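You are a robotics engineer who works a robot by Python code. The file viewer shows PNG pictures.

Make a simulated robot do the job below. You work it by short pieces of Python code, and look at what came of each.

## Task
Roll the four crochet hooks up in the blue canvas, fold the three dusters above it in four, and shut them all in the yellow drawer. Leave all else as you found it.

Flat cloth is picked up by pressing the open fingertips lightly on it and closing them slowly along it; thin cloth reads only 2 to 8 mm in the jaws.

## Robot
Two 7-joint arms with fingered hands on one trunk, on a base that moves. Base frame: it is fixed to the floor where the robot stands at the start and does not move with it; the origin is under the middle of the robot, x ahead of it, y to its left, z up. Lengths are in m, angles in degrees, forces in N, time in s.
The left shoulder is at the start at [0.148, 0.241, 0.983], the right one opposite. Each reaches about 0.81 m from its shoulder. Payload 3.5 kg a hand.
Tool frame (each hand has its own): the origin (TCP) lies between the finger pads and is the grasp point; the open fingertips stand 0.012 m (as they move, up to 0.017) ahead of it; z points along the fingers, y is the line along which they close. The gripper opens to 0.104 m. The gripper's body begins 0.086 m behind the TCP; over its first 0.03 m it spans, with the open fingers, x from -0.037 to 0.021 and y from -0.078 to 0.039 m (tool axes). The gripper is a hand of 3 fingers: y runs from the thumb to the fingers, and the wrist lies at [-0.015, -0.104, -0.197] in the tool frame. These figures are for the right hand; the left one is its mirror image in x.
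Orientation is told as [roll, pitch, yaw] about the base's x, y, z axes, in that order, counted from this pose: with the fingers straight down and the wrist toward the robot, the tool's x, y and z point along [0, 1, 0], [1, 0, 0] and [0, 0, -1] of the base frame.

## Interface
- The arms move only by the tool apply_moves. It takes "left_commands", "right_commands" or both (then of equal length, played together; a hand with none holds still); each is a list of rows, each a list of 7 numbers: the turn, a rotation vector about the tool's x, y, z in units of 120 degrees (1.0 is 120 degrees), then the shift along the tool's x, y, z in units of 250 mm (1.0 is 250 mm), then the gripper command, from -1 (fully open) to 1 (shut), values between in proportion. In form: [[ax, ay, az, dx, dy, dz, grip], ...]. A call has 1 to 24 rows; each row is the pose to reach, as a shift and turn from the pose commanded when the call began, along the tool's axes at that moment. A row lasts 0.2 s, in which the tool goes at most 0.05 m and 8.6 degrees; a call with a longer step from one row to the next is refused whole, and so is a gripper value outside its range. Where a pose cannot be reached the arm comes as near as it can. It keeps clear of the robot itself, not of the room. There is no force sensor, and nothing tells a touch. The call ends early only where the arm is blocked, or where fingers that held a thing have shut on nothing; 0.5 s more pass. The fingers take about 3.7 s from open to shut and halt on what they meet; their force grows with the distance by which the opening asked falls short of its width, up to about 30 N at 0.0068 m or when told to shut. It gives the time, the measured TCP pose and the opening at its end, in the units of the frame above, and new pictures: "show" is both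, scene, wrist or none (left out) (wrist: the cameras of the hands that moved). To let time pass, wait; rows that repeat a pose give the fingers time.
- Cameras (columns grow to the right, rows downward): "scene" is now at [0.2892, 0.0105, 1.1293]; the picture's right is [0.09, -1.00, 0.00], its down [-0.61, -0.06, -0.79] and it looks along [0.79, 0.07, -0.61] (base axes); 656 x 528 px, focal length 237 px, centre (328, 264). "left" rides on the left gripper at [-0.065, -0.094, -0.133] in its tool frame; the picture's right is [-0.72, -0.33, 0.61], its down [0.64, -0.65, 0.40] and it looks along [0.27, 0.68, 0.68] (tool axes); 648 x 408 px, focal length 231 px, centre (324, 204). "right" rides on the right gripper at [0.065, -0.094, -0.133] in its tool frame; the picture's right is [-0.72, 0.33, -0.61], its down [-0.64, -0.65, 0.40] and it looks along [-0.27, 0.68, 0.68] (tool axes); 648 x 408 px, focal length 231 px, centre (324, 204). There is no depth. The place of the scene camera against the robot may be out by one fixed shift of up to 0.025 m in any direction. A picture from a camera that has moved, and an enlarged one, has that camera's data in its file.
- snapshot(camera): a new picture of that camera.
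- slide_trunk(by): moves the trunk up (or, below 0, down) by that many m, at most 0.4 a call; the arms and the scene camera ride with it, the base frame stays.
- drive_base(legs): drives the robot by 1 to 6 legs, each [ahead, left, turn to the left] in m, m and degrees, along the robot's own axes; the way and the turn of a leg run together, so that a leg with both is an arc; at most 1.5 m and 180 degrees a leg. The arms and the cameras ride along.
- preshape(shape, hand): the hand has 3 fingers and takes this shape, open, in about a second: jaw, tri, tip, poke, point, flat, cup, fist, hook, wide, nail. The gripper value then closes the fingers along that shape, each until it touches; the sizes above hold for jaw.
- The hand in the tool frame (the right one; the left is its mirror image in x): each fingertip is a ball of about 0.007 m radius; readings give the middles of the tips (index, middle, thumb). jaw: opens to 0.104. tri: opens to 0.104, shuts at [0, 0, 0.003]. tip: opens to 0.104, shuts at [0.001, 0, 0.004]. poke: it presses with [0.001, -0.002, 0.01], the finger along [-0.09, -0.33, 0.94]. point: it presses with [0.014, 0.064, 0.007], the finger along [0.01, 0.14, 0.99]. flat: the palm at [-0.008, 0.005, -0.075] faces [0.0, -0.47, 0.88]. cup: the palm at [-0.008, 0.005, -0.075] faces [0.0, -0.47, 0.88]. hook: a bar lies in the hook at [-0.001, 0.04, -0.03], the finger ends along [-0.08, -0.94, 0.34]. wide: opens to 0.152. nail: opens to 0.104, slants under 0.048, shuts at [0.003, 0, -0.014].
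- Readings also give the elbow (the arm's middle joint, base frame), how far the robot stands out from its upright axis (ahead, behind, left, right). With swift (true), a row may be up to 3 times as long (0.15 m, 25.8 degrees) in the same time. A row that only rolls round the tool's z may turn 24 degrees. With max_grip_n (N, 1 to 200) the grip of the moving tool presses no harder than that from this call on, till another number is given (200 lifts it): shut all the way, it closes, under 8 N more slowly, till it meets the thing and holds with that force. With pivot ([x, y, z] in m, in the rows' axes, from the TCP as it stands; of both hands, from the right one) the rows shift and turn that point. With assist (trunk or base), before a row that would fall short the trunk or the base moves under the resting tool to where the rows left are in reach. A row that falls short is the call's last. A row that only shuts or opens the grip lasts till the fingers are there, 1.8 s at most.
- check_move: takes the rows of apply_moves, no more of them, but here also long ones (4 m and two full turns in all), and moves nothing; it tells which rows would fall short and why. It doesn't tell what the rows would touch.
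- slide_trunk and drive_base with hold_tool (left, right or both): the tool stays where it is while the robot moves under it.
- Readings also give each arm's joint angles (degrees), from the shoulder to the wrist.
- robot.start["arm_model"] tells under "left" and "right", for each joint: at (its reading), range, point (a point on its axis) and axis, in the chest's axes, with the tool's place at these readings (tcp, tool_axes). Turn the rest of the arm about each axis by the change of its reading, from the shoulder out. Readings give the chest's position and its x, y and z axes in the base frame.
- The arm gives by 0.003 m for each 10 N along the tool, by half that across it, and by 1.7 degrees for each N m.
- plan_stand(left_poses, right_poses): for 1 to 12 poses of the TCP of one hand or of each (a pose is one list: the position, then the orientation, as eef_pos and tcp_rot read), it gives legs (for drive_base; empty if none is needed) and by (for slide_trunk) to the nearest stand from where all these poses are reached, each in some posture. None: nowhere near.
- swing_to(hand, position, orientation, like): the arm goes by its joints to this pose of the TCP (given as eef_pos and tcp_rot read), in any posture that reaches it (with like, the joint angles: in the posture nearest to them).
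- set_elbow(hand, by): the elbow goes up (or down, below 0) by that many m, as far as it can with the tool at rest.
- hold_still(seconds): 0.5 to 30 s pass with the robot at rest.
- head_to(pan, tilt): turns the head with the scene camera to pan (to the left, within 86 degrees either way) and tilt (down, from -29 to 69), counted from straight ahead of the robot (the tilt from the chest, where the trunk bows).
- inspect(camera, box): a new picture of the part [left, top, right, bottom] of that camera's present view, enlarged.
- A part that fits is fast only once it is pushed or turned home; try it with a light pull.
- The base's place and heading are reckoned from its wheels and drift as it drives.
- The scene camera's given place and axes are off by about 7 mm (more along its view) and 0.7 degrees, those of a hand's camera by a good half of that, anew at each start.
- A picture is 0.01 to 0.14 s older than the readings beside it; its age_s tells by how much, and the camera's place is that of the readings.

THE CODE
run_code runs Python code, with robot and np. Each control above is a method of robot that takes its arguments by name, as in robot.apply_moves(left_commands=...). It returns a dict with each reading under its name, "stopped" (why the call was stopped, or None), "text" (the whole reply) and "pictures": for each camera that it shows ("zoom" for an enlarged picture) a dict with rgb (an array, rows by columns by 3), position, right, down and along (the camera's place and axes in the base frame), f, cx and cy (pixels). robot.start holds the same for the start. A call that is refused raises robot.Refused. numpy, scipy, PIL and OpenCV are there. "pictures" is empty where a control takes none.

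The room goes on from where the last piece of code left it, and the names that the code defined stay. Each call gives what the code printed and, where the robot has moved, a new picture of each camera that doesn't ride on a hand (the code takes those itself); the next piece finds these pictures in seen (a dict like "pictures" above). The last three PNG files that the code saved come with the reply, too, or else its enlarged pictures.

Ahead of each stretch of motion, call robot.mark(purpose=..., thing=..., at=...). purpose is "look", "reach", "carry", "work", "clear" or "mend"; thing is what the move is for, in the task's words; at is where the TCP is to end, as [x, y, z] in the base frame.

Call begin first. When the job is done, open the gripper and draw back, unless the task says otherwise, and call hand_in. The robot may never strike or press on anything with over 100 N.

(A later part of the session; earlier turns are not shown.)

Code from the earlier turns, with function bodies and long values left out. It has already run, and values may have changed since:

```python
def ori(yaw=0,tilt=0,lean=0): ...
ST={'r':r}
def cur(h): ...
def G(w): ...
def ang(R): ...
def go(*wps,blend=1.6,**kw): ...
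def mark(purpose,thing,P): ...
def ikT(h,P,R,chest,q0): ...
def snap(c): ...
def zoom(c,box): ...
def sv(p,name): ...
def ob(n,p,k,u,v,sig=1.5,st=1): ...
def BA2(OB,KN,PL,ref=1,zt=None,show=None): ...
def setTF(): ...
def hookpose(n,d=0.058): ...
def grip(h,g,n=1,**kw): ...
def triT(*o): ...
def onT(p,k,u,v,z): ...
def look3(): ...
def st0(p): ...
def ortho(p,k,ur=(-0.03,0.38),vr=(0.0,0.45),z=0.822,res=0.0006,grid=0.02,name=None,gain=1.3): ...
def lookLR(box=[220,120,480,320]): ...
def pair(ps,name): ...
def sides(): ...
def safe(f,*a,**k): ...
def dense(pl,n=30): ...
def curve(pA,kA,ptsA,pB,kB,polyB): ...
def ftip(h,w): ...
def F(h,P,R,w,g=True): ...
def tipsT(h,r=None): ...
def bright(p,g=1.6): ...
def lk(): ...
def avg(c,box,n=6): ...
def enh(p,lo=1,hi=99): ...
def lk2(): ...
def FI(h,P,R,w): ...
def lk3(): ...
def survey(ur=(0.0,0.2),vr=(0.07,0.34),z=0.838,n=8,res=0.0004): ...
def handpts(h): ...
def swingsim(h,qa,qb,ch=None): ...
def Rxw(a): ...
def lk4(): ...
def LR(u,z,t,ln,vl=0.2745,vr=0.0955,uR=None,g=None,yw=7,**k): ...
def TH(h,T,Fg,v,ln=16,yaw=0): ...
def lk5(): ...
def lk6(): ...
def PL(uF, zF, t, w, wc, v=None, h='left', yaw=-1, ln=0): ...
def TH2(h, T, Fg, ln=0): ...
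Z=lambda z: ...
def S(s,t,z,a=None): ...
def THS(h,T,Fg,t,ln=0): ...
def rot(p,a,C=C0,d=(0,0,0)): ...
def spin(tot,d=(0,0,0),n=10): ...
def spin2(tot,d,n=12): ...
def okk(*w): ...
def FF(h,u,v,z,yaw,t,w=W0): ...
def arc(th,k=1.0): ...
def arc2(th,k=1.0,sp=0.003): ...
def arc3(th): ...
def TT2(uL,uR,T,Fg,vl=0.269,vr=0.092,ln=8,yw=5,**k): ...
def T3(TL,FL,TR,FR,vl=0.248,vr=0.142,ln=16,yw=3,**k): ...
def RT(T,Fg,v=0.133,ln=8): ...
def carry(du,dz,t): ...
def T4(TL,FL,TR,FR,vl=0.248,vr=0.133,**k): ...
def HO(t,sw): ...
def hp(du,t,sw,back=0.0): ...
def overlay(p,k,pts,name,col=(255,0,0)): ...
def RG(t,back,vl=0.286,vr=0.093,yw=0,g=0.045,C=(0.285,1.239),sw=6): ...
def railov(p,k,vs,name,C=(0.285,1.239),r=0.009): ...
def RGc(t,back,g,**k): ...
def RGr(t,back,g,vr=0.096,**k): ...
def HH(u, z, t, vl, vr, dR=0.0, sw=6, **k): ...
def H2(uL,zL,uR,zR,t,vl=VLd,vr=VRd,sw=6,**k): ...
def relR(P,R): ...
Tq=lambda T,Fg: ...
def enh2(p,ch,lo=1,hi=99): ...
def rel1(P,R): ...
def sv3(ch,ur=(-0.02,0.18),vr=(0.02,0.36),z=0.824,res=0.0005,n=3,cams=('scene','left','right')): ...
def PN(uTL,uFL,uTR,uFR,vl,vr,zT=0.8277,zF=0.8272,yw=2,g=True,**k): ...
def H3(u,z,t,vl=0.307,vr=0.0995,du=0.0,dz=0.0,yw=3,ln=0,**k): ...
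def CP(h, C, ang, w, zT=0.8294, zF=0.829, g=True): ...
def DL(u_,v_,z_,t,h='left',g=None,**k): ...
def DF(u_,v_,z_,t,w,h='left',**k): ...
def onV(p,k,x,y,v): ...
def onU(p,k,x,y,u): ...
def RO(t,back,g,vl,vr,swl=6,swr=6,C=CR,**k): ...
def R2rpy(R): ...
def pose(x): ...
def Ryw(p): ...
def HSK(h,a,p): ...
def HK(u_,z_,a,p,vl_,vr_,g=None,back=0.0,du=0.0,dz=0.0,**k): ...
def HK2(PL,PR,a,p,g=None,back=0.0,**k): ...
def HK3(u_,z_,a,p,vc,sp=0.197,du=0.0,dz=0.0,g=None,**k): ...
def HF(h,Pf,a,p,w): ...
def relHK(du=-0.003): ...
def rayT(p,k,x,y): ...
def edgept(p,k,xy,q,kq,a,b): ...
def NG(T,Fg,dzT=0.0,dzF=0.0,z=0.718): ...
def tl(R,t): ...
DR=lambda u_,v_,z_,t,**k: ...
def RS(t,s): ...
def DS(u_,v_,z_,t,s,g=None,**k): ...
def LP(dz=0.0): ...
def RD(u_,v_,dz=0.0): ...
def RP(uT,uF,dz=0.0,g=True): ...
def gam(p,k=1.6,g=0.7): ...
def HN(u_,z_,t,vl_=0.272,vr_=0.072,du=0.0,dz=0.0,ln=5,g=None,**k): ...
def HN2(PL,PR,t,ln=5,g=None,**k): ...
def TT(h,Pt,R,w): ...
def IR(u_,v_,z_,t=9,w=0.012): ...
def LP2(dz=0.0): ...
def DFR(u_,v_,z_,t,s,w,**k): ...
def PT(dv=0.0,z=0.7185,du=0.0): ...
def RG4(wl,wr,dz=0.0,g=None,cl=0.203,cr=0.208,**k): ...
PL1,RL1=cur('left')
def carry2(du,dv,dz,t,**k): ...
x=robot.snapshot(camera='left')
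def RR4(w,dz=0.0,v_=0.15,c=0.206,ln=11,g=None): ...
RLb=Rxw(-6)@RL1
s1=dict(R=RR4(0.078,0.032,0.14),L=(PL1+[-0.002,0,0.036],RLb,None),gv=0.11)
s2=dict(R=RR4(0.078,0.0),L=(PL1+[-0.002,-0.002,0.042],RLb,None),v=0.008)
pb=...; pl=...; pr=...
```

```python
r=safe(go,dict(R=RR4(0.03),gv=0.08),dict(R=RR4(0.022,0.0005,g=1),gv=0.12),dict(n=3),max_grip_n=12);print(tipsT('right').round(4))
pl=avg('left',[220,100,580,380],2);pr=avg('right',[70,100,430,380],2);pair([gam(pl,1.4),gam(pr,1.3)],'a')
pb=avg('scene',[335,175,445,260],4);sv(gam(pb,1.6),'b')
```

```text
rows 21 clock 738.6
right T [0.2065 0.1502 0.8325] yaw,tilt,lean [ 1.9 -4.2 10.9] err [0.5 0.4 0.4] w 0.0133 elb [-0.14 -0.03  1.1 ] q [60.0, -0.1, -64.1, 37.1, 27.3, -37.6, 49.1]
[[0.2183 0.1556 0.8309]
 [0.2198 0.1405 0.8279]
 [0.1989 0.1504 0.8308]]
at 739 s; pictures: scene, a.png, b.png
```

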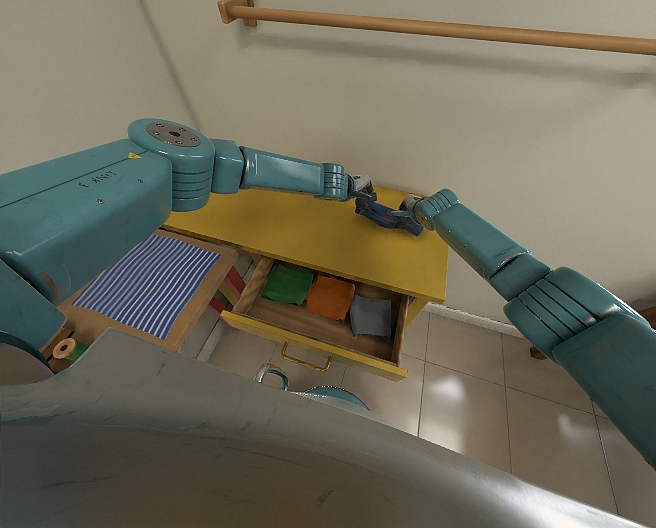

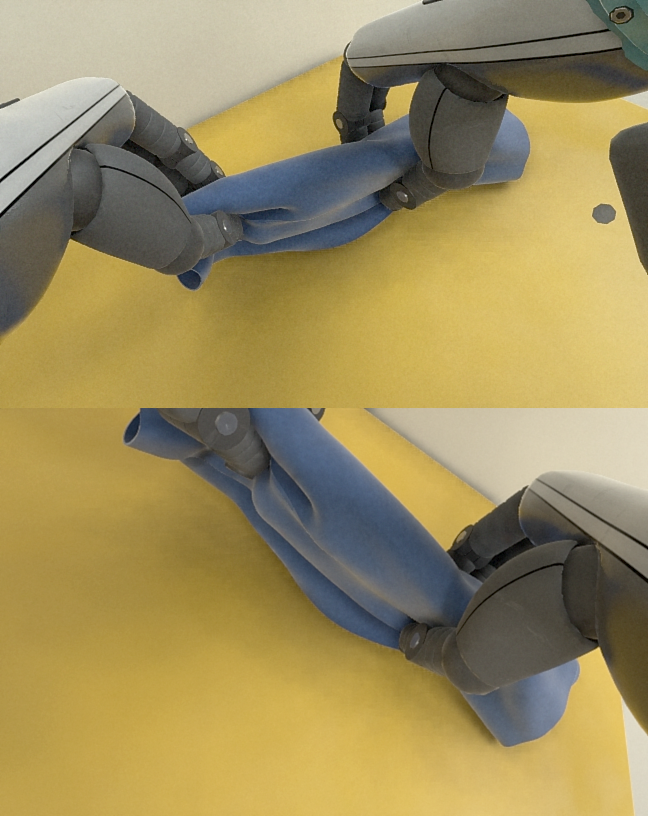

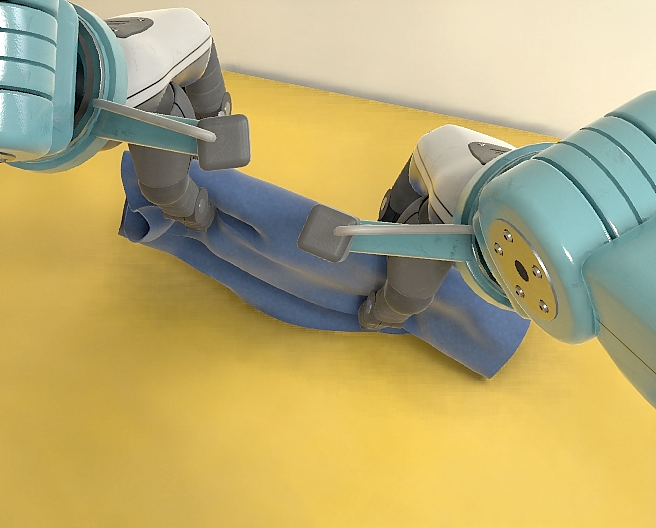

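```python
PLc,RLc=cur('left');PRc,RRc=cur('right')
s1=dict(R=(PRc+[0,-0.003,0.026],RRc,None),v=0.005)
s2=dict(R=(PRc+[-0.02,-0.003,0.056],RRc,None),L=(PLc+[-0.017,0,0.028],RLc,None),v=0.008)
if okk(s1,s2):
    mark('carry','canvas roll with the hooks',[-0.135,0.30,0.72])
    r=safe(go,s1,s2,max_grip_n=12);print(tipsT('right').round(4))
    for i in range(2):pl=zoom('left',[200,60,600,380])
    pr=avg('right',[50,80,450,400],2);pair([gam(pl,1.4),gam(pr,1.3)],'a')
    pb=avg('scene',[335,165,455,260],4);sv(gam(pb,1.6),'b')
```

```text
rows 12 clock 741.5
left T [0.1839 0.2463 0.9039] yaw,tilt,lean [ -0.9  -7.2 -20.8] err [0.1 1.3 0.2] w 0.0065 elb [-0.12  0.51  1.19] q [83.3, 22.3, -109.7, 72.6, 35.7, -30.8, 97.7]
right T [0.1864 0.1473 0.8882] yaw,tilt,lean [ 1.8 -4.1 11. ] err [0.3 0.5 0.1] w 0.0099 elb [-0.14 -0.09  1.1 ] q [60.4, 10.0, -65.4, 61.8, 26.4, -52.7, 56.7]
[[0.1956 0.1539 0.8872]
 [0.1961 0.137  0.8842]
 [0.1818 0.1473 0.886 ]]
at 742 s; pictures: scene, a.png, b.png
```

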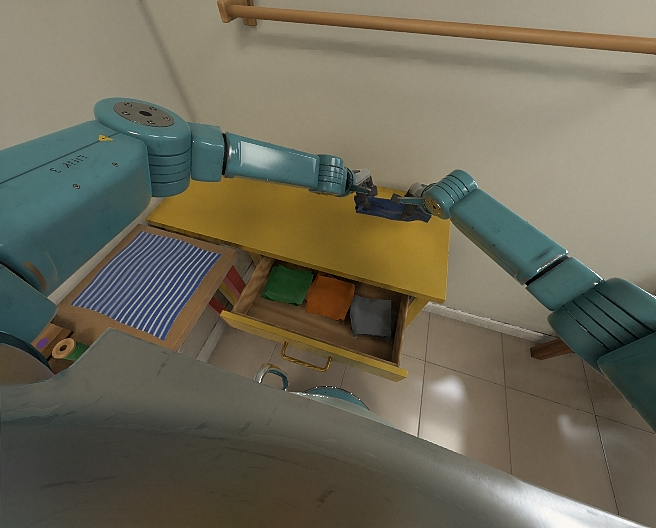

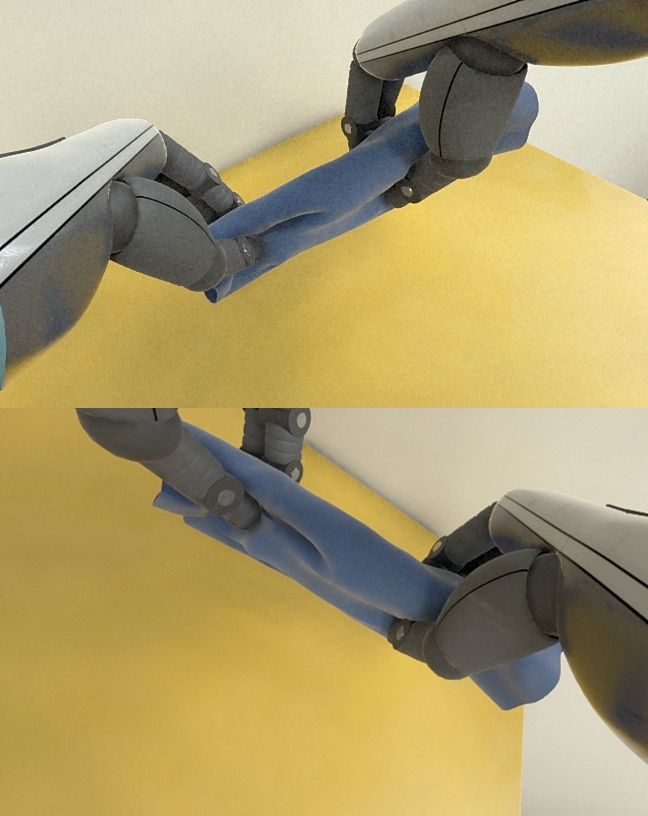

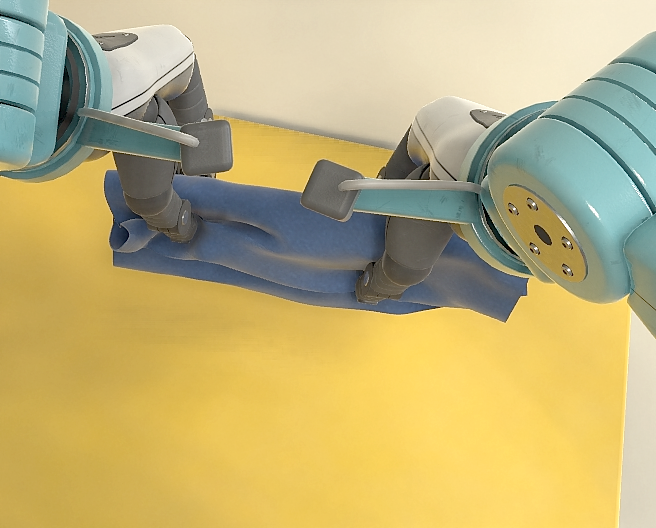

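```python
print('tail L',triT((pb,'scene',112,265),(pr,'right',185,114)))
print('loop L',triT((pb,'scene',108,243),(pr,'right',153,95)))
print('R end low',triT((pb,'scene',505,321),(pr,'right',505,302)))
PL1,RL1=cur('left');PR1,RR1=cur('right');Cc=np.array([0.186,0,0.888])
def at(u_,dv,z_,t,**k):return carry2(u_-Cc[0],dv,z_-Cc[2],t,**k)
def lowtip(d,h,k):
    P,R,_=d[k];return (P+np.array(ST['r'][h+'_fingertips'])@R.T).round(4)
c1=at(0.05,0.06,0.895,8,v=0.03);c2=at(-0.09,0.135,0.885,18,v=0.03);c3=at(-0.135,0.155,0.83,28,v=0.022);c4=at(-0.148,0.155,0.762,34,v=0.018)
c5=at(-0.148,0.155,0.742,35,v=0.008);c6=at(-0.134,0.155,0.7235,32,v=0.006)
print(lowtip(c6,'left','L'),lowtip(c6,'right','R'))
print(okk(c1,c2,c3,c4,c5,c6))
```

```text
tail L (array([0.1795, 0.2789, 0.8655]), [0.0006, 0.0006])
loop L (array([0.1647, 0.2793, 0.8923]), [0.0015, 0.0015])
R end low (array([0.1661, 0.0828, 0.899 ]), [0.0003, 0.0003])
[[-0.1186  0.3939  0.7324]
 [-0.1231  0.4098  0.7294]
 [-0.1318  0.3985  0.7389]] [[-0.1266  0.3085  0.7178]
 [-0.1277  0.2915  0.715 ]
 [-0.139   0.3018  0.7241]]
True
at 742 s; pictures: scene
```

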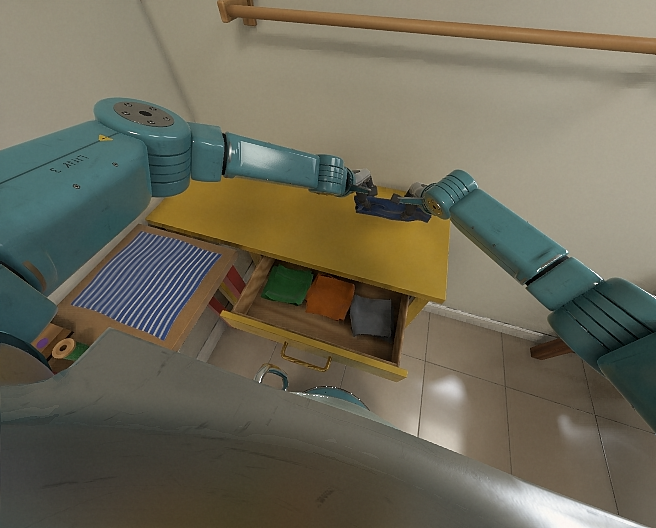

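```python
mark('carry','canvas roll with the hooks',c6['R'][0])
r=safe(go,c1,c2,c3,c4,max_grip_n=12);print(tipsT('left').round(4),tipsT('right').round(4))
pl=snap('left');pr=snap('right');pair([gam(pl,1.5),gam(pr,1.4)],'a')
ps=avg('scene',[230,250,400,385],3);sv(gam(ps,1.6),'b')
```

```text
rows 20 clock 746.3
left T [-0.1406  0.4009  0.7762] yaw,tilt,lean [ 11.3  28.4 -17.8] err [ 0.4  0.9 -0.1] w 0.0065 elb [-0.23  0.66  1.18] q [74.0, 58.0, -125.4, 111.7, 38.2, -30.6, 95.5]
right T [-0.1478  0.3024  0.7621] yaw,tilt,lean [-4.6 30.5 10.2] err [ 0.1  0.6 -0. ] w 0.0087 elb [-0.21 -0.02  1.03] q [44.2, -2.4, -86.3, 76.8, 33.5, -73.3, 86.6]
[[-0.1318  0.3948  0.7703]
 [-0.1365  0.4107  0.7675]
 [-0.144   0.4013  0.7775]] [[-0.1403  0.3087  0.7561]
 [-0.1419  0.2921  0.7533]
 [-0.1516  0.3026  0.7632]]
at 746 s; pictures: scene, a.png, b.png
```

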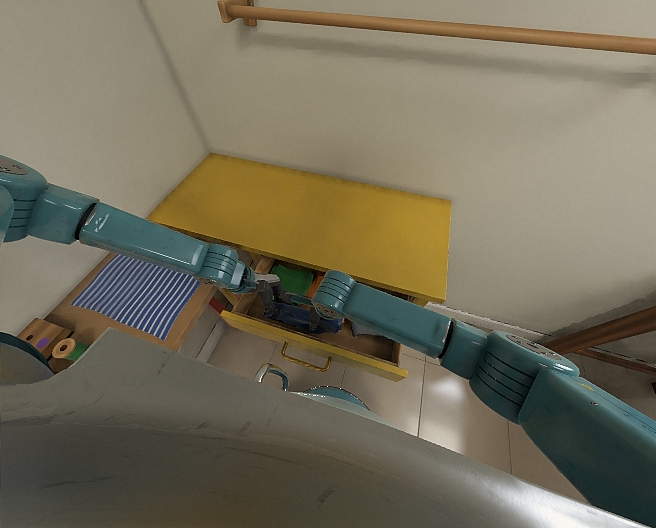

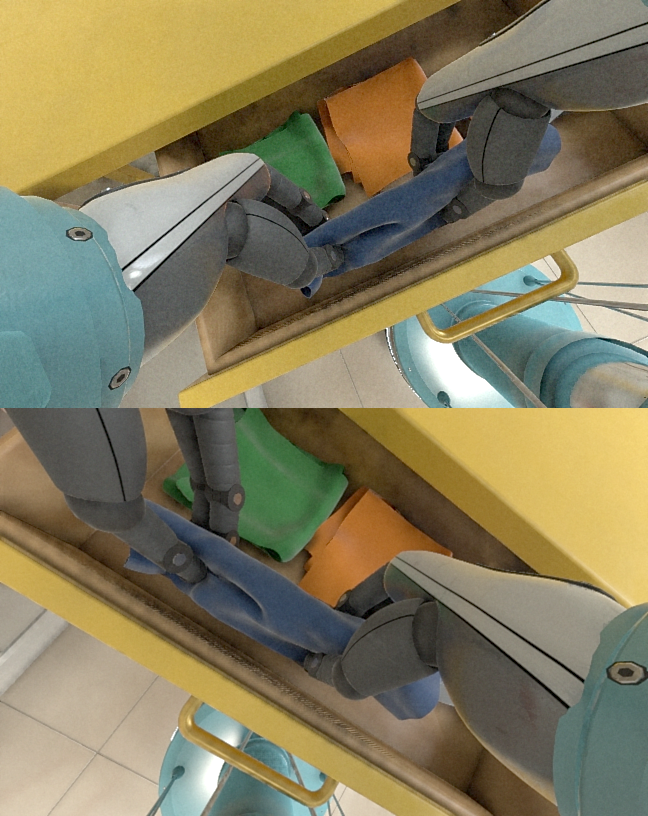

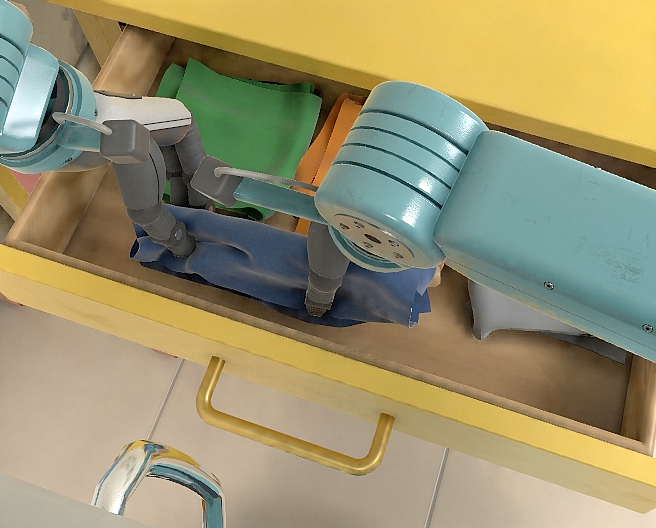

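```python
c5=at(-0.149,0.155,0.742,35,v=0.008);c6=at(-0.137,0.155,0.725,32,v=0.005)
c6['L']=(c6['L'][0]+[-0.003,0,-0.009],c6['L'][1],None)
if okk(c5,c6):
    r=safe(go,c5,c6,max_grip_n=12);print(tipsT('left').round(4),tipsT('right').round(4))
    pl=avg('left',[220,100,620,380],2);pr=avg('right',[60,60,480,350],2);pair([gam(pl,1.7),gam(pr,1.6)],'a')
    ps=avg('scene',[245,270,375,370],3);sv(gam(ps,1.7),'b')
```

```text
rows 10 clock 748.8
left T [-0.1336  0.4008  0.7305] yaw,tilt,lean [ 10.8  26.6 -18.1] err [-0.1  0.8  0. ] w 0.0065 elb [-0.23  0.65  1.15] q [64.7, 53.6, -120.9, 102.1, 31.5, -26.5, 98.6]
right T [-0.1372  0.3027  0.725 ] yaw,tilt,lean [-4.3 28.5 10.4] err [-0.3  0.9 -0.1] w 0.0084 elb [-0.22 -0.01  1.02] q [42.1, -4.6, -87.3, 67.5, 30.5, -66.0, 84.4]
[[-0.1246  0.3947  0.7249]
 [-0.1292  0.4106  0.7219]
 [-0.137   0.4012  0.7317]] [[-0.1289  0.3093  0.7189]
 [-0.131   0.2924  0.7164]
 [-0.141   0.3029  0.7259]]
at 749 s; pictures: scene, a.png, b.png
```

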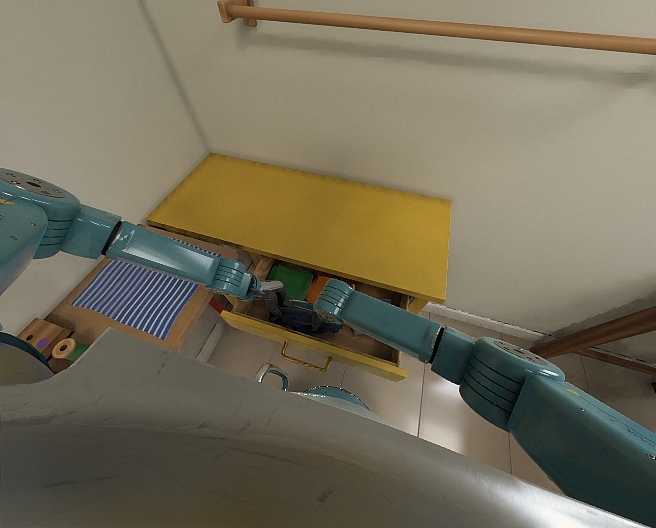

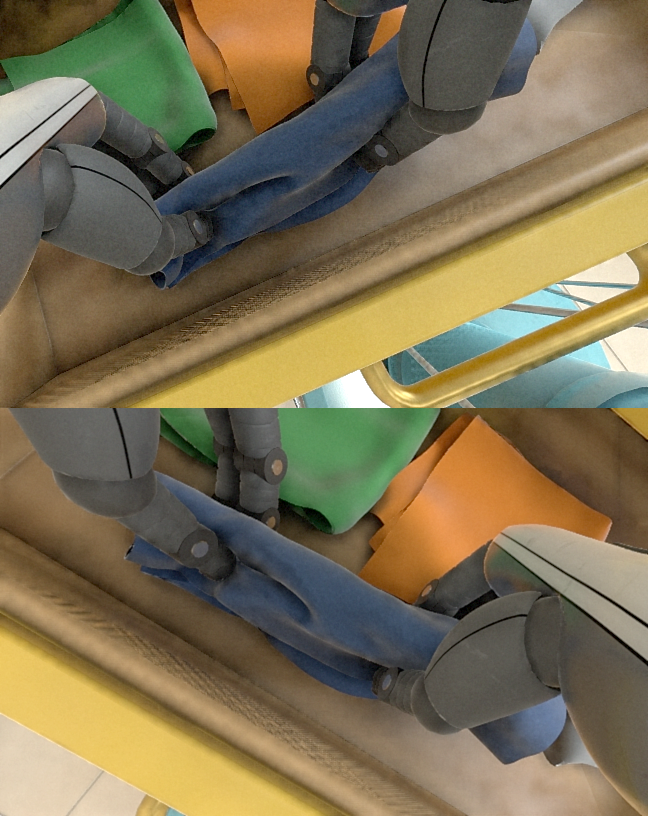

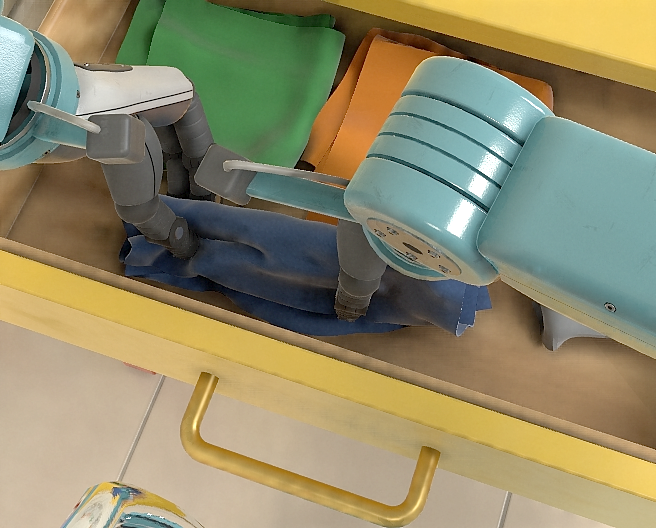

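```python
def TL_(T,Fg):return TH('left',T,Fg,0.4005,ln=20,yaw=2)
def TR_(T,Fg):return TH('right',T,Fg,0.302,ln=11,yaw=0)
o1=dict(R=TR_((-0.150,0.730),(-0.117,0.7195)),gv=0.09,v=0.005,w=5)
o2=dict(R=TR_((-0.155,0.738),(-0.105,0.727)),L=TL_((-0.146,0.733),(-0.114,0.7235)),gv=0.09,v=0.005,w=5)
o3=dict(R=TR_((-0.155,0.744),(-0.088,0.732)),L=TL_((-0.154,0.743),(-0.094,0.733)),gv=0.09,v=0.005,w=5)
for o_ in (o1,o2,o3):print({k:(o_[k][0].round(3),ang(o_[k][1]),round(o_[k][2],2)) for k in 'LR' if k in o_})
if okk(o1,o2,o3):
    mark('clear','canvas roll with the hooks',o3['R'][0])
    r=safe(go,o1,o2,o3,max_grip_n=12);print(tipsT('left').round(4),tipsT('right').round(4))
    pl=avg('left',[220,100,620,380],2);pr=avg('right',[60,60,480,350],2);pair([gam(pl,1.7),gam(pr,1.6)],'a')
    ps=avg('scene',[245,270,375,370],3);sv(gam(ps,1.7),'b')
```

```text
{'R': (array([-0.132,  0.302,  0.728]), array([-0. , 16.4, 11. ]), 0.61)}
{'L': (array([-0.129,  0.4  ,  0.731]), array([  2. ,  15.9, -20. ]), 0.63), 'R': (array([-0.129,  0.302,  0.736]), array([-0. , 11.5, 11. ]), 0.29)}
{'L': (array([-0.123,  0.401,  0.741]), array([  2. ,   9.1, -20. ]), 0.11), 'R': (array([-0.121,  0.303,  0.741]), array([-0. ,  9.5, 11. ]), -0.03)}
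rows 16 clock 752.2
left T [-0.1229  0.4019  0.741 ] yaw,tilt,lean [  2.4   9.5 -19.9] err [ 0.3  1.  -0.2] w 0.0464 elb [-0.29  0.67  1.13] q [46.9, 60.2, -103.3, 107.8, -2.3, -30.6, 110.1]
right T [-0.1199  0.3032  0.7417] yaw,tilt,lean [-0.2  9.7 10.7] err [0.8 0.7 0.4] w 0.0517 elb [-0.22 -0.02  1.02] q [40.3, -2.4, -92.5, 77.7, 7.6, -70.4, 96.3]
[[-0.0934  0.3945  0.7347]
 [-0.0941  0.4106  0.7287]
 [-0.1535  0.4023  0.7425]] [[-0.0877  0.3105  0.7328]
 [-0.0873  0.2942  0.7299]
 [-0.1531  0.3025  0.7445]]
at 752 s; pictures: scene, a.png, b.png
```

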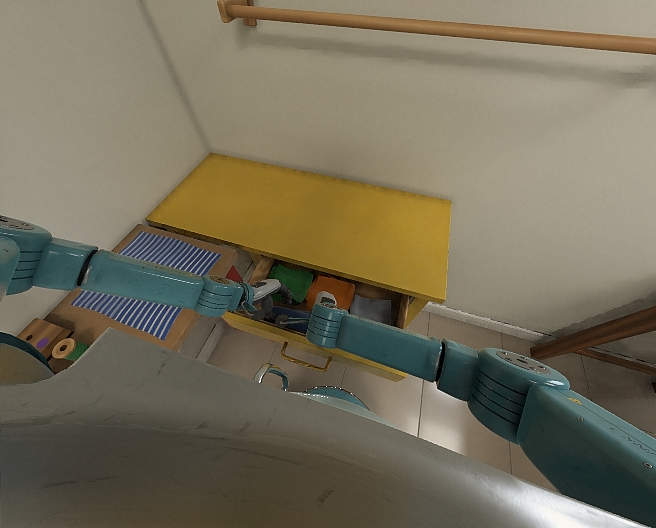

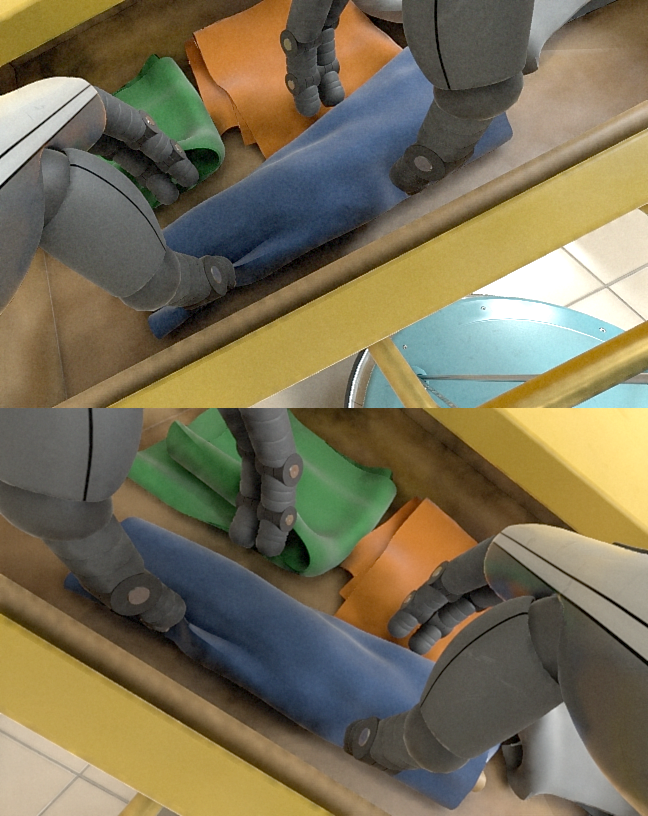

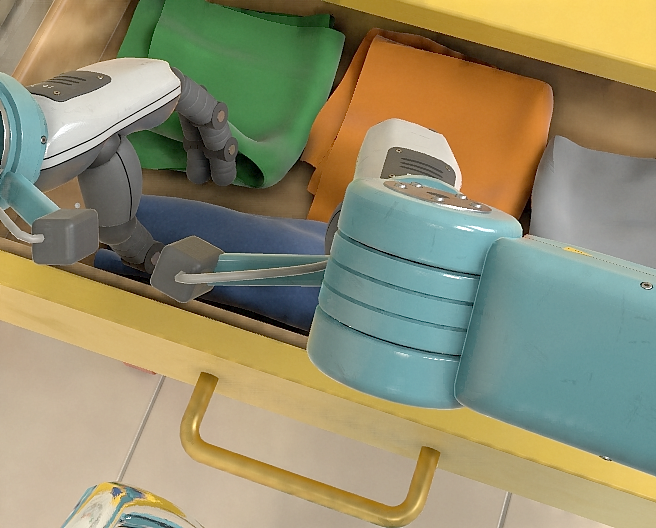

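```python
zr=avg('right',[320,250,440,350],4);sv(gam(zr,1.8,0.6),'a')
zr2=avg('right',[80,60,300,260],4);sv(gam(zr2,1.8,0.6),'b')
zl=avg('left',[480,90,620,230],4);sv(gam(zl,1.8,0.6),'c')
```

```text
at 752 s; pictures: a.png, b.png, c.png
```

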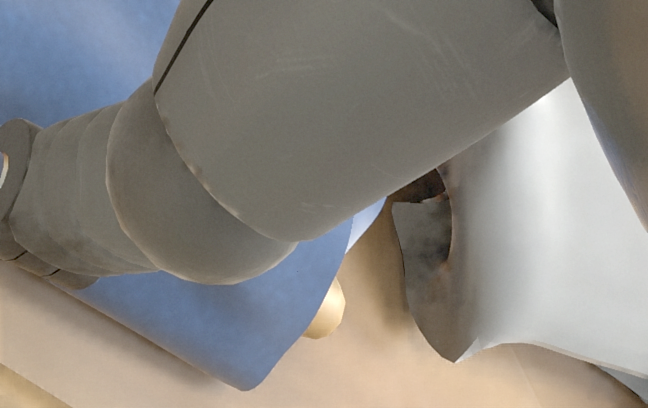

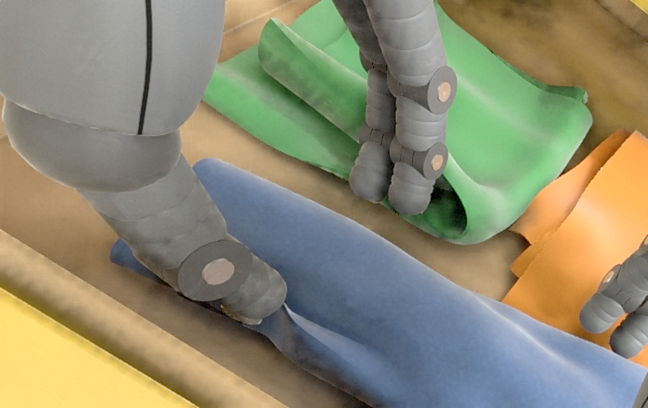

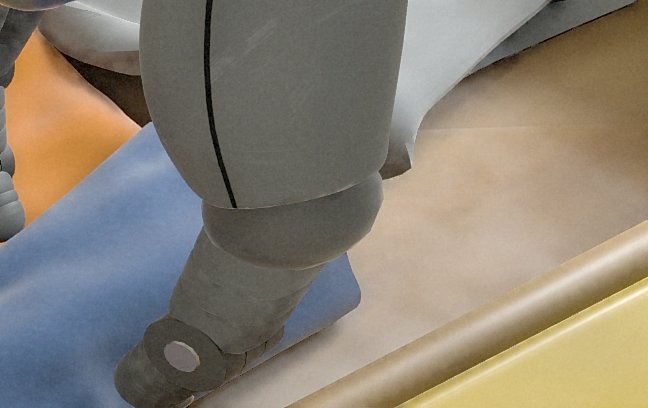

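```python
u1=dict(L=TL_((-0.153,0.75),(-0.106,0.742)),R=TR_((-0.153,0.756),(-0.088,0.745)),v=0.006,gv=0.08)
u2=dict(L=TL_((-0.148,0.79),(-0.104,0.785)),R=TR_((-0.148,0.79),(-0.09,0.783)),v=0.018)
u3=dict(L=([-0.10,0.46,0.865],ori(-5,0,-18),G(0.03)),R=([-0.11,0.15,0.865],ori(10,0,14),G(0.03)),v=0.03)
if okk(u1,u2,u3):
    r=safe(go,u1,u2,u3,max_grip_n=200)
    ps=avg('scene',[235,250,415,385],5);sv(gam(ps,1.7),'a')
    ortho(gam(ps,1.6),'scene',ur=(-0.21,0.06),vr=(0.05,0.54),z=0.716,res=0.0006,name='b',gain=1)
    pl=snap('left');pr=snap('right');pair([gam(pl,1.6),gam(pr,1.5)],'c')
```

```text
rows 13 clock 755.3
left T [-0.1001  0.4602  0.8653] yaw,tilt,lean [ -5.1  -0.1 -18. ] err [-0.1  0.2  0.3] w 0.0312 elb [-0.34  0.71  1.22] q [61.5, 81.9, -104.5, 125.5, 9.1, -26.0, 92.2]
right T [-0.1099  0.1506  0.8655] yaw,tilt,lean [ 9.8 -0.2 13.9] err [0.1 0.6 0.5] w 0.0285 elb [-0.21 -0.21  1.07] q [49.3, 34.4, -91.3, 126.2, 7.1, -74.7, 91.8]
at 755 s; pictures: scene, a.png, b.png, c.png
```

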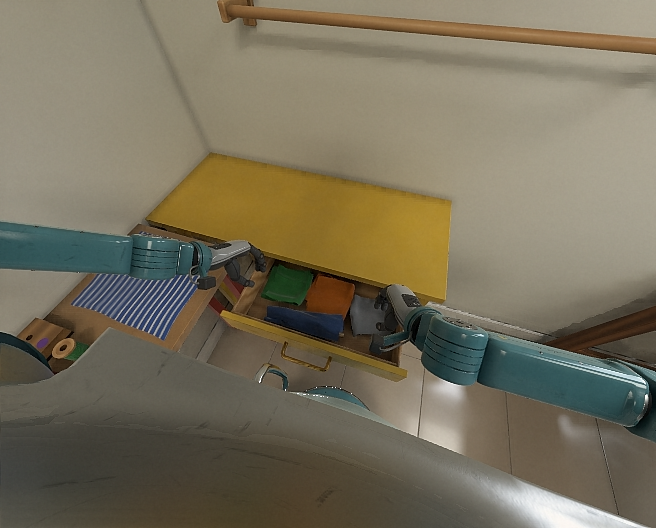

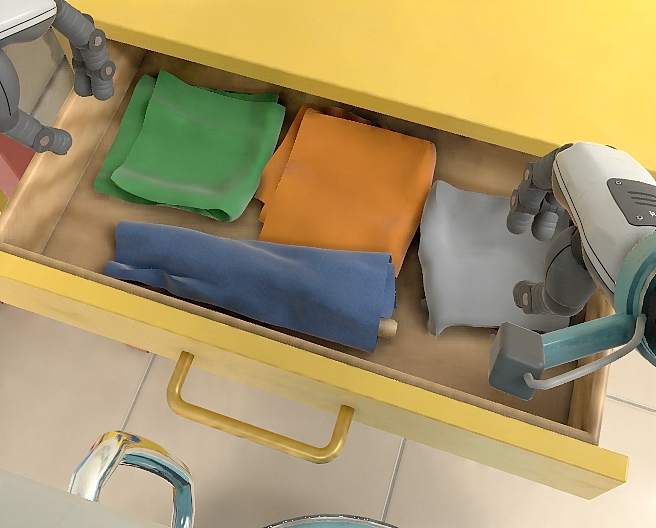

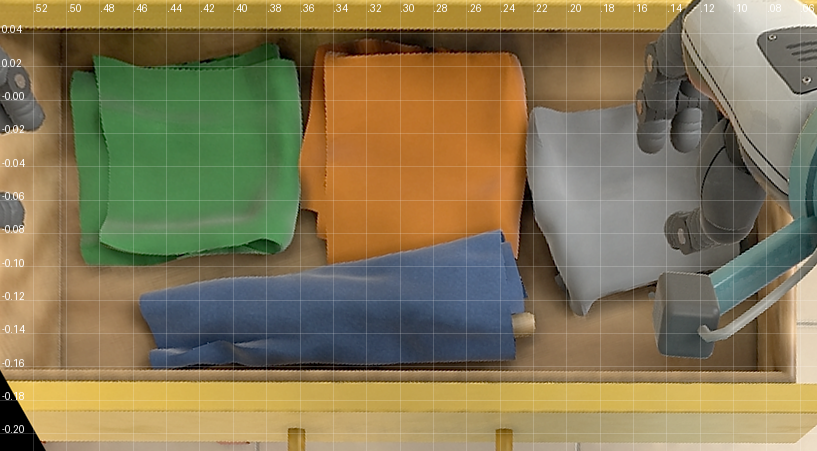

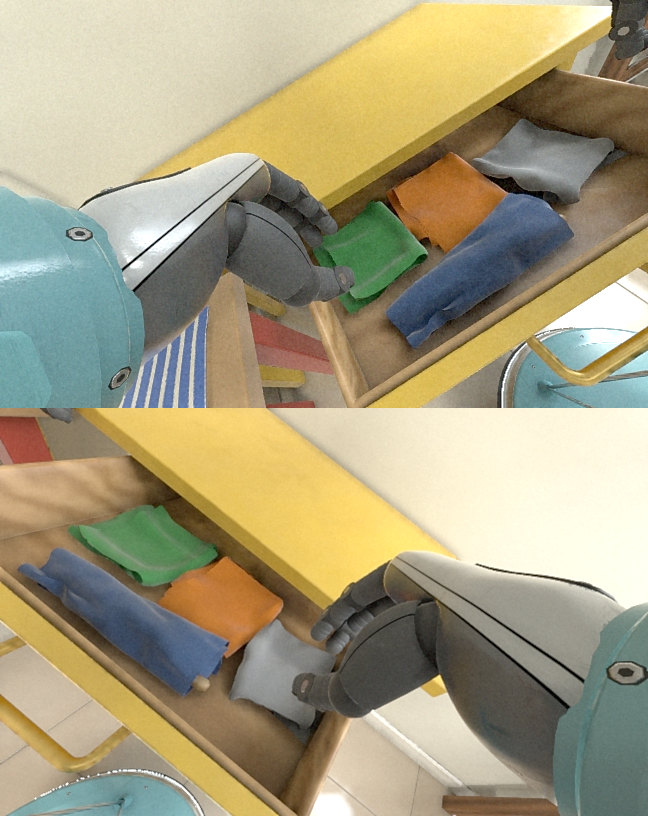

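```python
zr=avg('right',[140,205,260,300],6);sv(gam(zr,1.8,0.6),'a')
zs=avg('scene',[295,295,405,360],6);sv(gam(zs,1.9,0.6),'b')
zl=avg('left',[370,240,490,360],6);sv(gam(zl,1.9,0.6),'c')
```

```text
at 755 s; pictures: a.png, b.png, c.png
```

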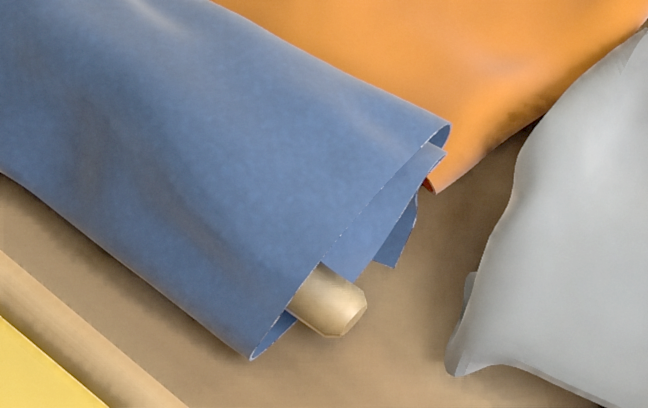

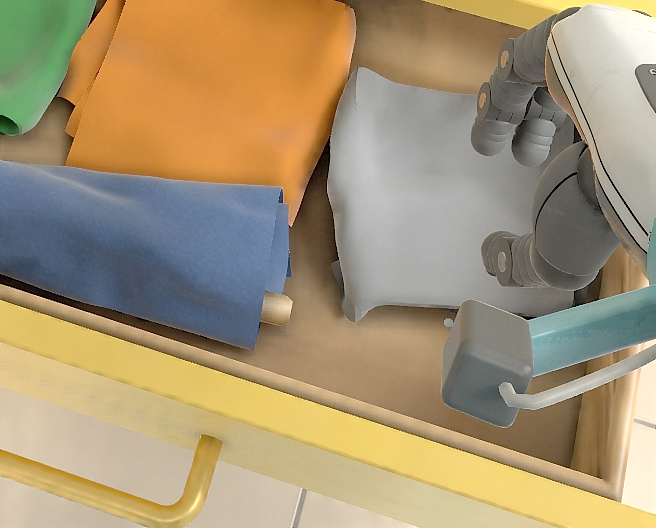

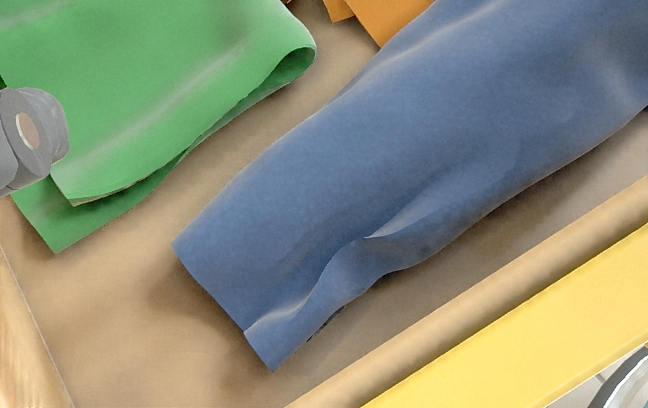

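```python
B,e=triT((zr,'right',355,321),(zs,'scene',290,310));print('butt',B.round(4),e)
print('axis',triT((zr,'right',303,292),(zs,'scene',264,306))[0].round(4))
print('edge near',triT((zr,'right',251,360),(zs,'scene',254,349))[0].round(4),'edge far',triT((zr,'right',450,127),(zs,'scene',282,187))[0].round(4))
print('inner corner',triT((zr,'right',351,283),(zs,'scene',282,294))[0].round(4),'tail corner',triT((zr,'right',393,268),(zs,'scene',291,276))[0].round(4))
```

```text
butt [-0.1323  0.2202  0.712 ] [0.0004, 0.0004]
axis [-0.1388  0.2314  0.7285]
edge near [-0.1543  0.2311  0.7131] edge far [-0.081   0.2392  0.7258]
inner corner [-0.1299  0.2253  0.7258] tail corner [-0.1151  0.2242  0.7077]
at 755 s; pictures: none, as the robot has not moved
```

```python
def PU(v_,dz=0.0):return TH2('right',(-0.134,v_,0.7165+dz),(-0.118,v_+0.078,0.747+dz),ln=12)
a=PU(0.206);print(a[0],ang(a[1]),a[2])
# hand points against the drawer front (inner face u=-0.179, top z=0.793)
for nm,pt in dict(cam=[0.065,-0.094,-0.133],body=[0.021,-0.078,-0.086],thumb=[0.012,-0.06,-0.04]).items():print(nm,(a[0]+a[1]@np.array(pt)).round(3))
k1=dict(R=(PU(0.2,0.075)[0],a[1],a[2]),w=8.2)
k2=dict(R=PU(0.205,0.015),v=0.018);k3=dict(R=PU(0.206),v=0.006);k4=dict(R=PU(0.2295),v=0.005)
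k5=dict(R=PU(0.21,0.006),v=0.008);k6=dict(R=PU(0.195,0.06),v=0.02)
print(okk(k1,k2,k3,k4,k5,k6))
```

```text
[-0.1224  0.2432  0.735 ] [ 78.4 -22.   12. ] -0.3656127784280796
cam [-0.194  0.118  0.835]
body [-0.153  0.143  0.789]
thumb [-0.145  0.176  0.752]
True
at 755 s; pictures: scene
```

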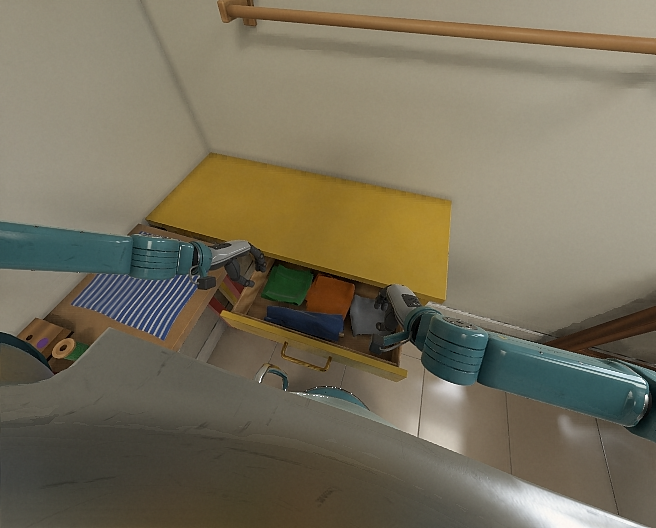

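```python
mark('mend','crochet hook in the roll',k4['R'][0])
r=safe(go,k1,k2,k3);print(tipsT('right').round(4))
zr=avg('right',[230,170,400,330],3);sv(gam(zr,1.8,0.6),'a')
```

```text
rows 16 clock 758.9
right T [-0.1217  0.2436  0.7359] yaw,tilt,lean [ 78.3 -21.8  12.1] err [0.7 0.5 0.9] w 0.0695 elb [-0.18 -0.13  1.06] q [53.2, 18.3, -110.3, 73.7, 4.2, 10.6, 57.3]
[[-0.1163  0.2844  0.749 ]
 [-0.1009  0.28    0.7455]
 [-0.1337  0.2058  0.7177]]
at 759 s; pictures: scene, a.png
```

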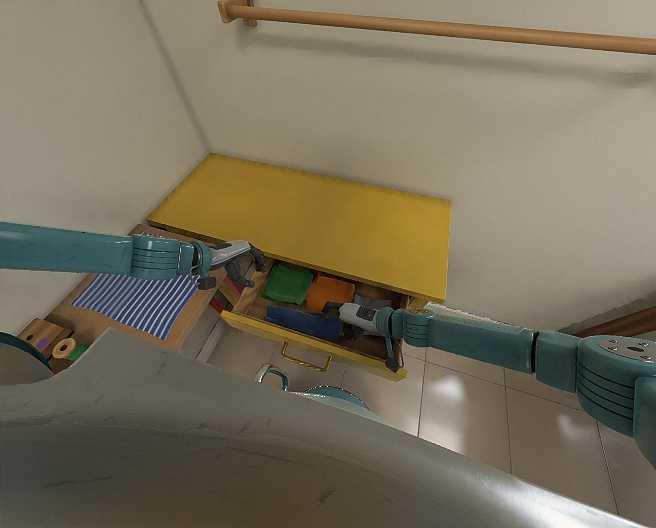

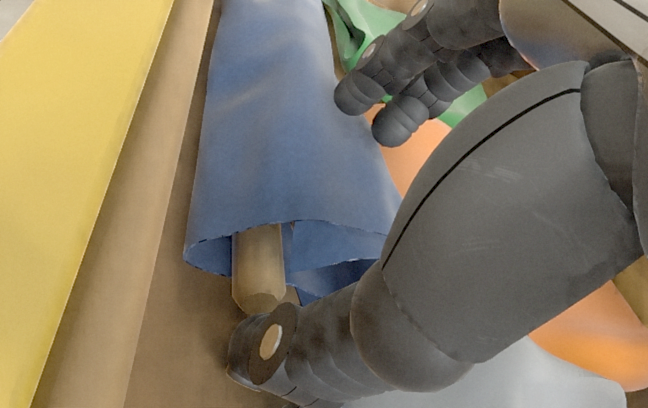

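```python
k4=dict(R=PU(0.231,0.0008),v=0.005);k5=dict(R=PU(0.212,0.008),v=0.008)
r=safe(go,k4,k5);print(tipsT('right').round(4))
zr=avg('right',[230,150,400,310],4);sv(gam(zr,2.2,0.55),'a')
pl=avg('left',[370,170,600,360],3);sv(gam(pl,1.8,0.6),'b')
```

```text
rows 10 clock 761.3
right T [-0.1221  0.2503  0.7431] yaw,tilt,lean [ 78.3 -21.9  12.1] err [0.3 1.1 0.1] w 0.0711 elb [-0.18 -0.13  1.06] q [54.1, 18.0, -110.5, 75.3, 4.6, 9.2, 57.8]
[[-0.1167  0.2911  0.7563]
 [-0.1013  0.2867  0.7527]
 [-0.1341  0.2125  0.7249]]
at 761 s; pictures: scene, a.png, b.png
```

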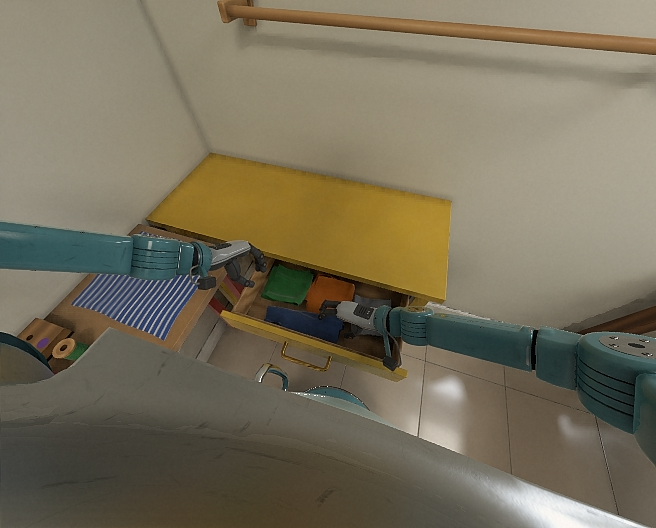

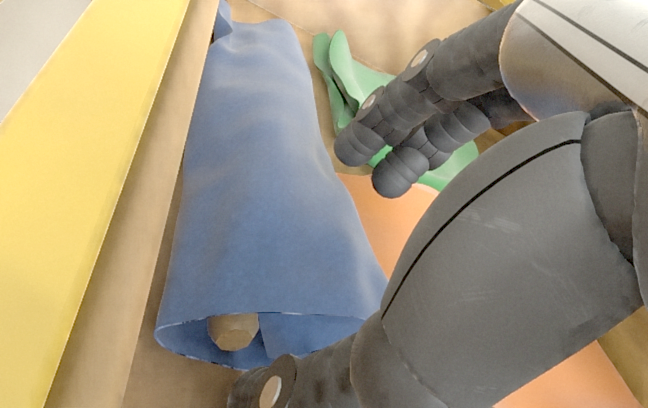

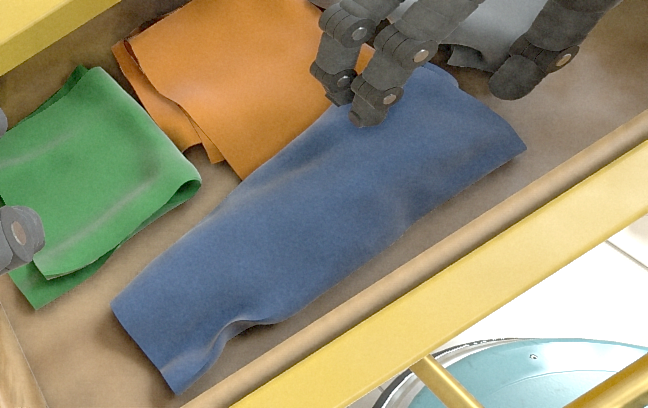

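```python
k6=dict(R=PU(0.2,0.07),v=0.02)
k7=dict(R=([-0.07,0.10,0.88],ori(50,-20,8),G(0.07)),v=0.035)
k8=dict(R=([-0.05,-0.03,0.93],ori(20,-22,8),G(0.07)),v=0.035)
if okk(k6,k7,k8):
    mark('clear','canvas roll with the hooks',k8['R'][0])
    r=safe(go,k6,k7,k8)
    ps=avg('scene',[235,250,415,385],6);sv(gam(ps,1.7),'a')
    ortho(gam(ps,1.6),'scene',ur=(-0.21,0.06),vr=(0.05,0.54),z=0.716,res=0.0006,name='b',gain=1)
    pl=snap('left');pr=snap('right');pair([gam(pl,1.6),gam(pr,1.5)],'c')
```

```text
rows 14 clock 764.6
right T [-0.0493 -0.0295  0.9304] yaw,tilt,lean [ 19.9 -22.    8. ] err [0.7 0.5 0.4] w 0.0711 elb [-0.33 -0.34  1.18] q [42.1, 74.4, -79.9, 133.6, -13.6, -38.0, 90.7]
at 765 s; pictures: scene, a.png, b.png, c.png
```

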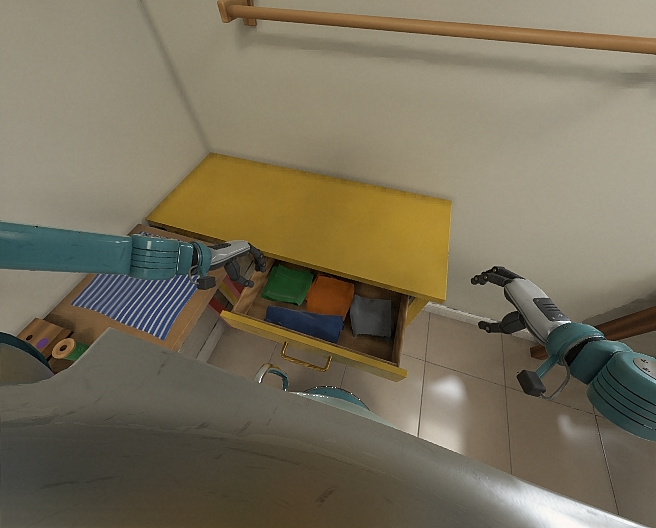

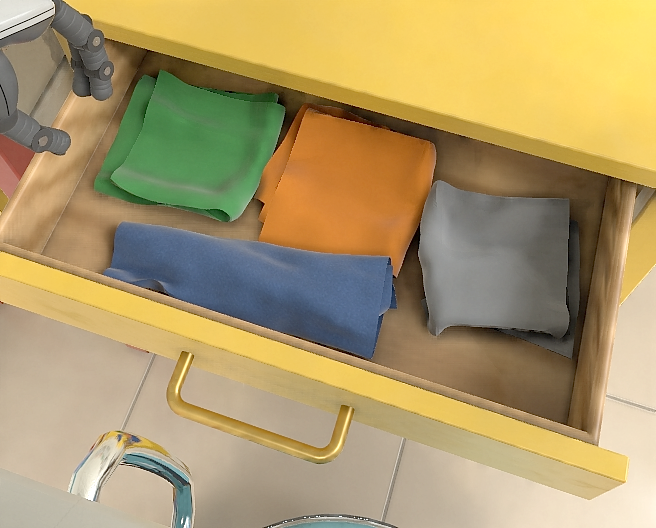

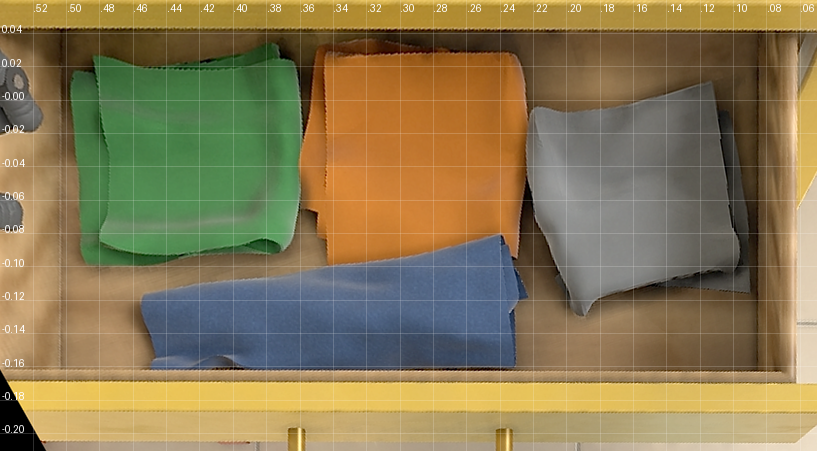

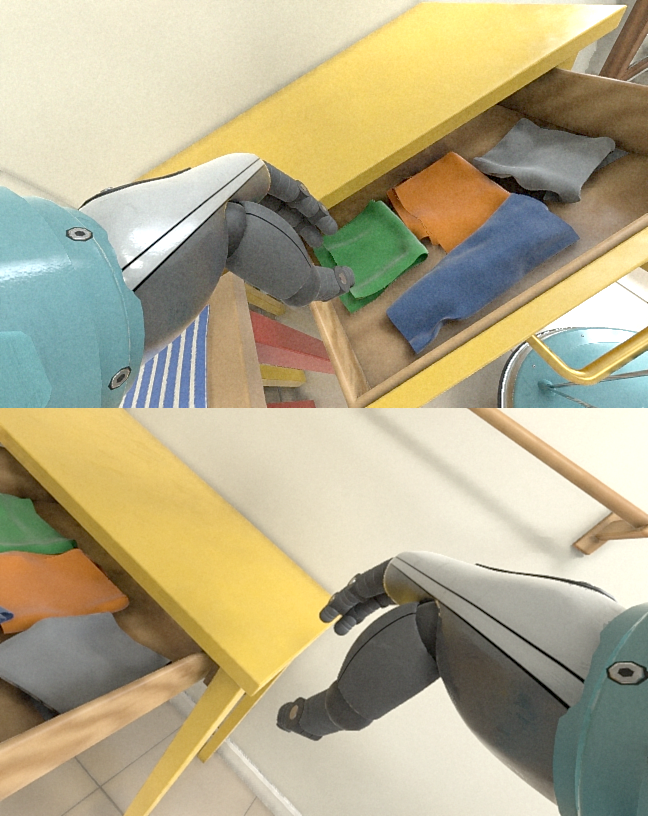

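```python
p0=robot.start['pictures']['scene']
try:
    ortho(gam(p0,1.5),'scene',ur=(0.0,0.38),vr=(0.0,0.45),z=0.822,res=0.0007,name='a',gain=1)
except Exception as e:print(e)
zl=avg('left',[370,170,600,365],6);sv(gam(zl,1.8,0.6),'b')
zs=avg('scene',[255,290,360,355],6);sv(gam(zs,1.9,0.6),'c')
```

```text
at 765 s; pictures: a.png, b.png, c.png
```

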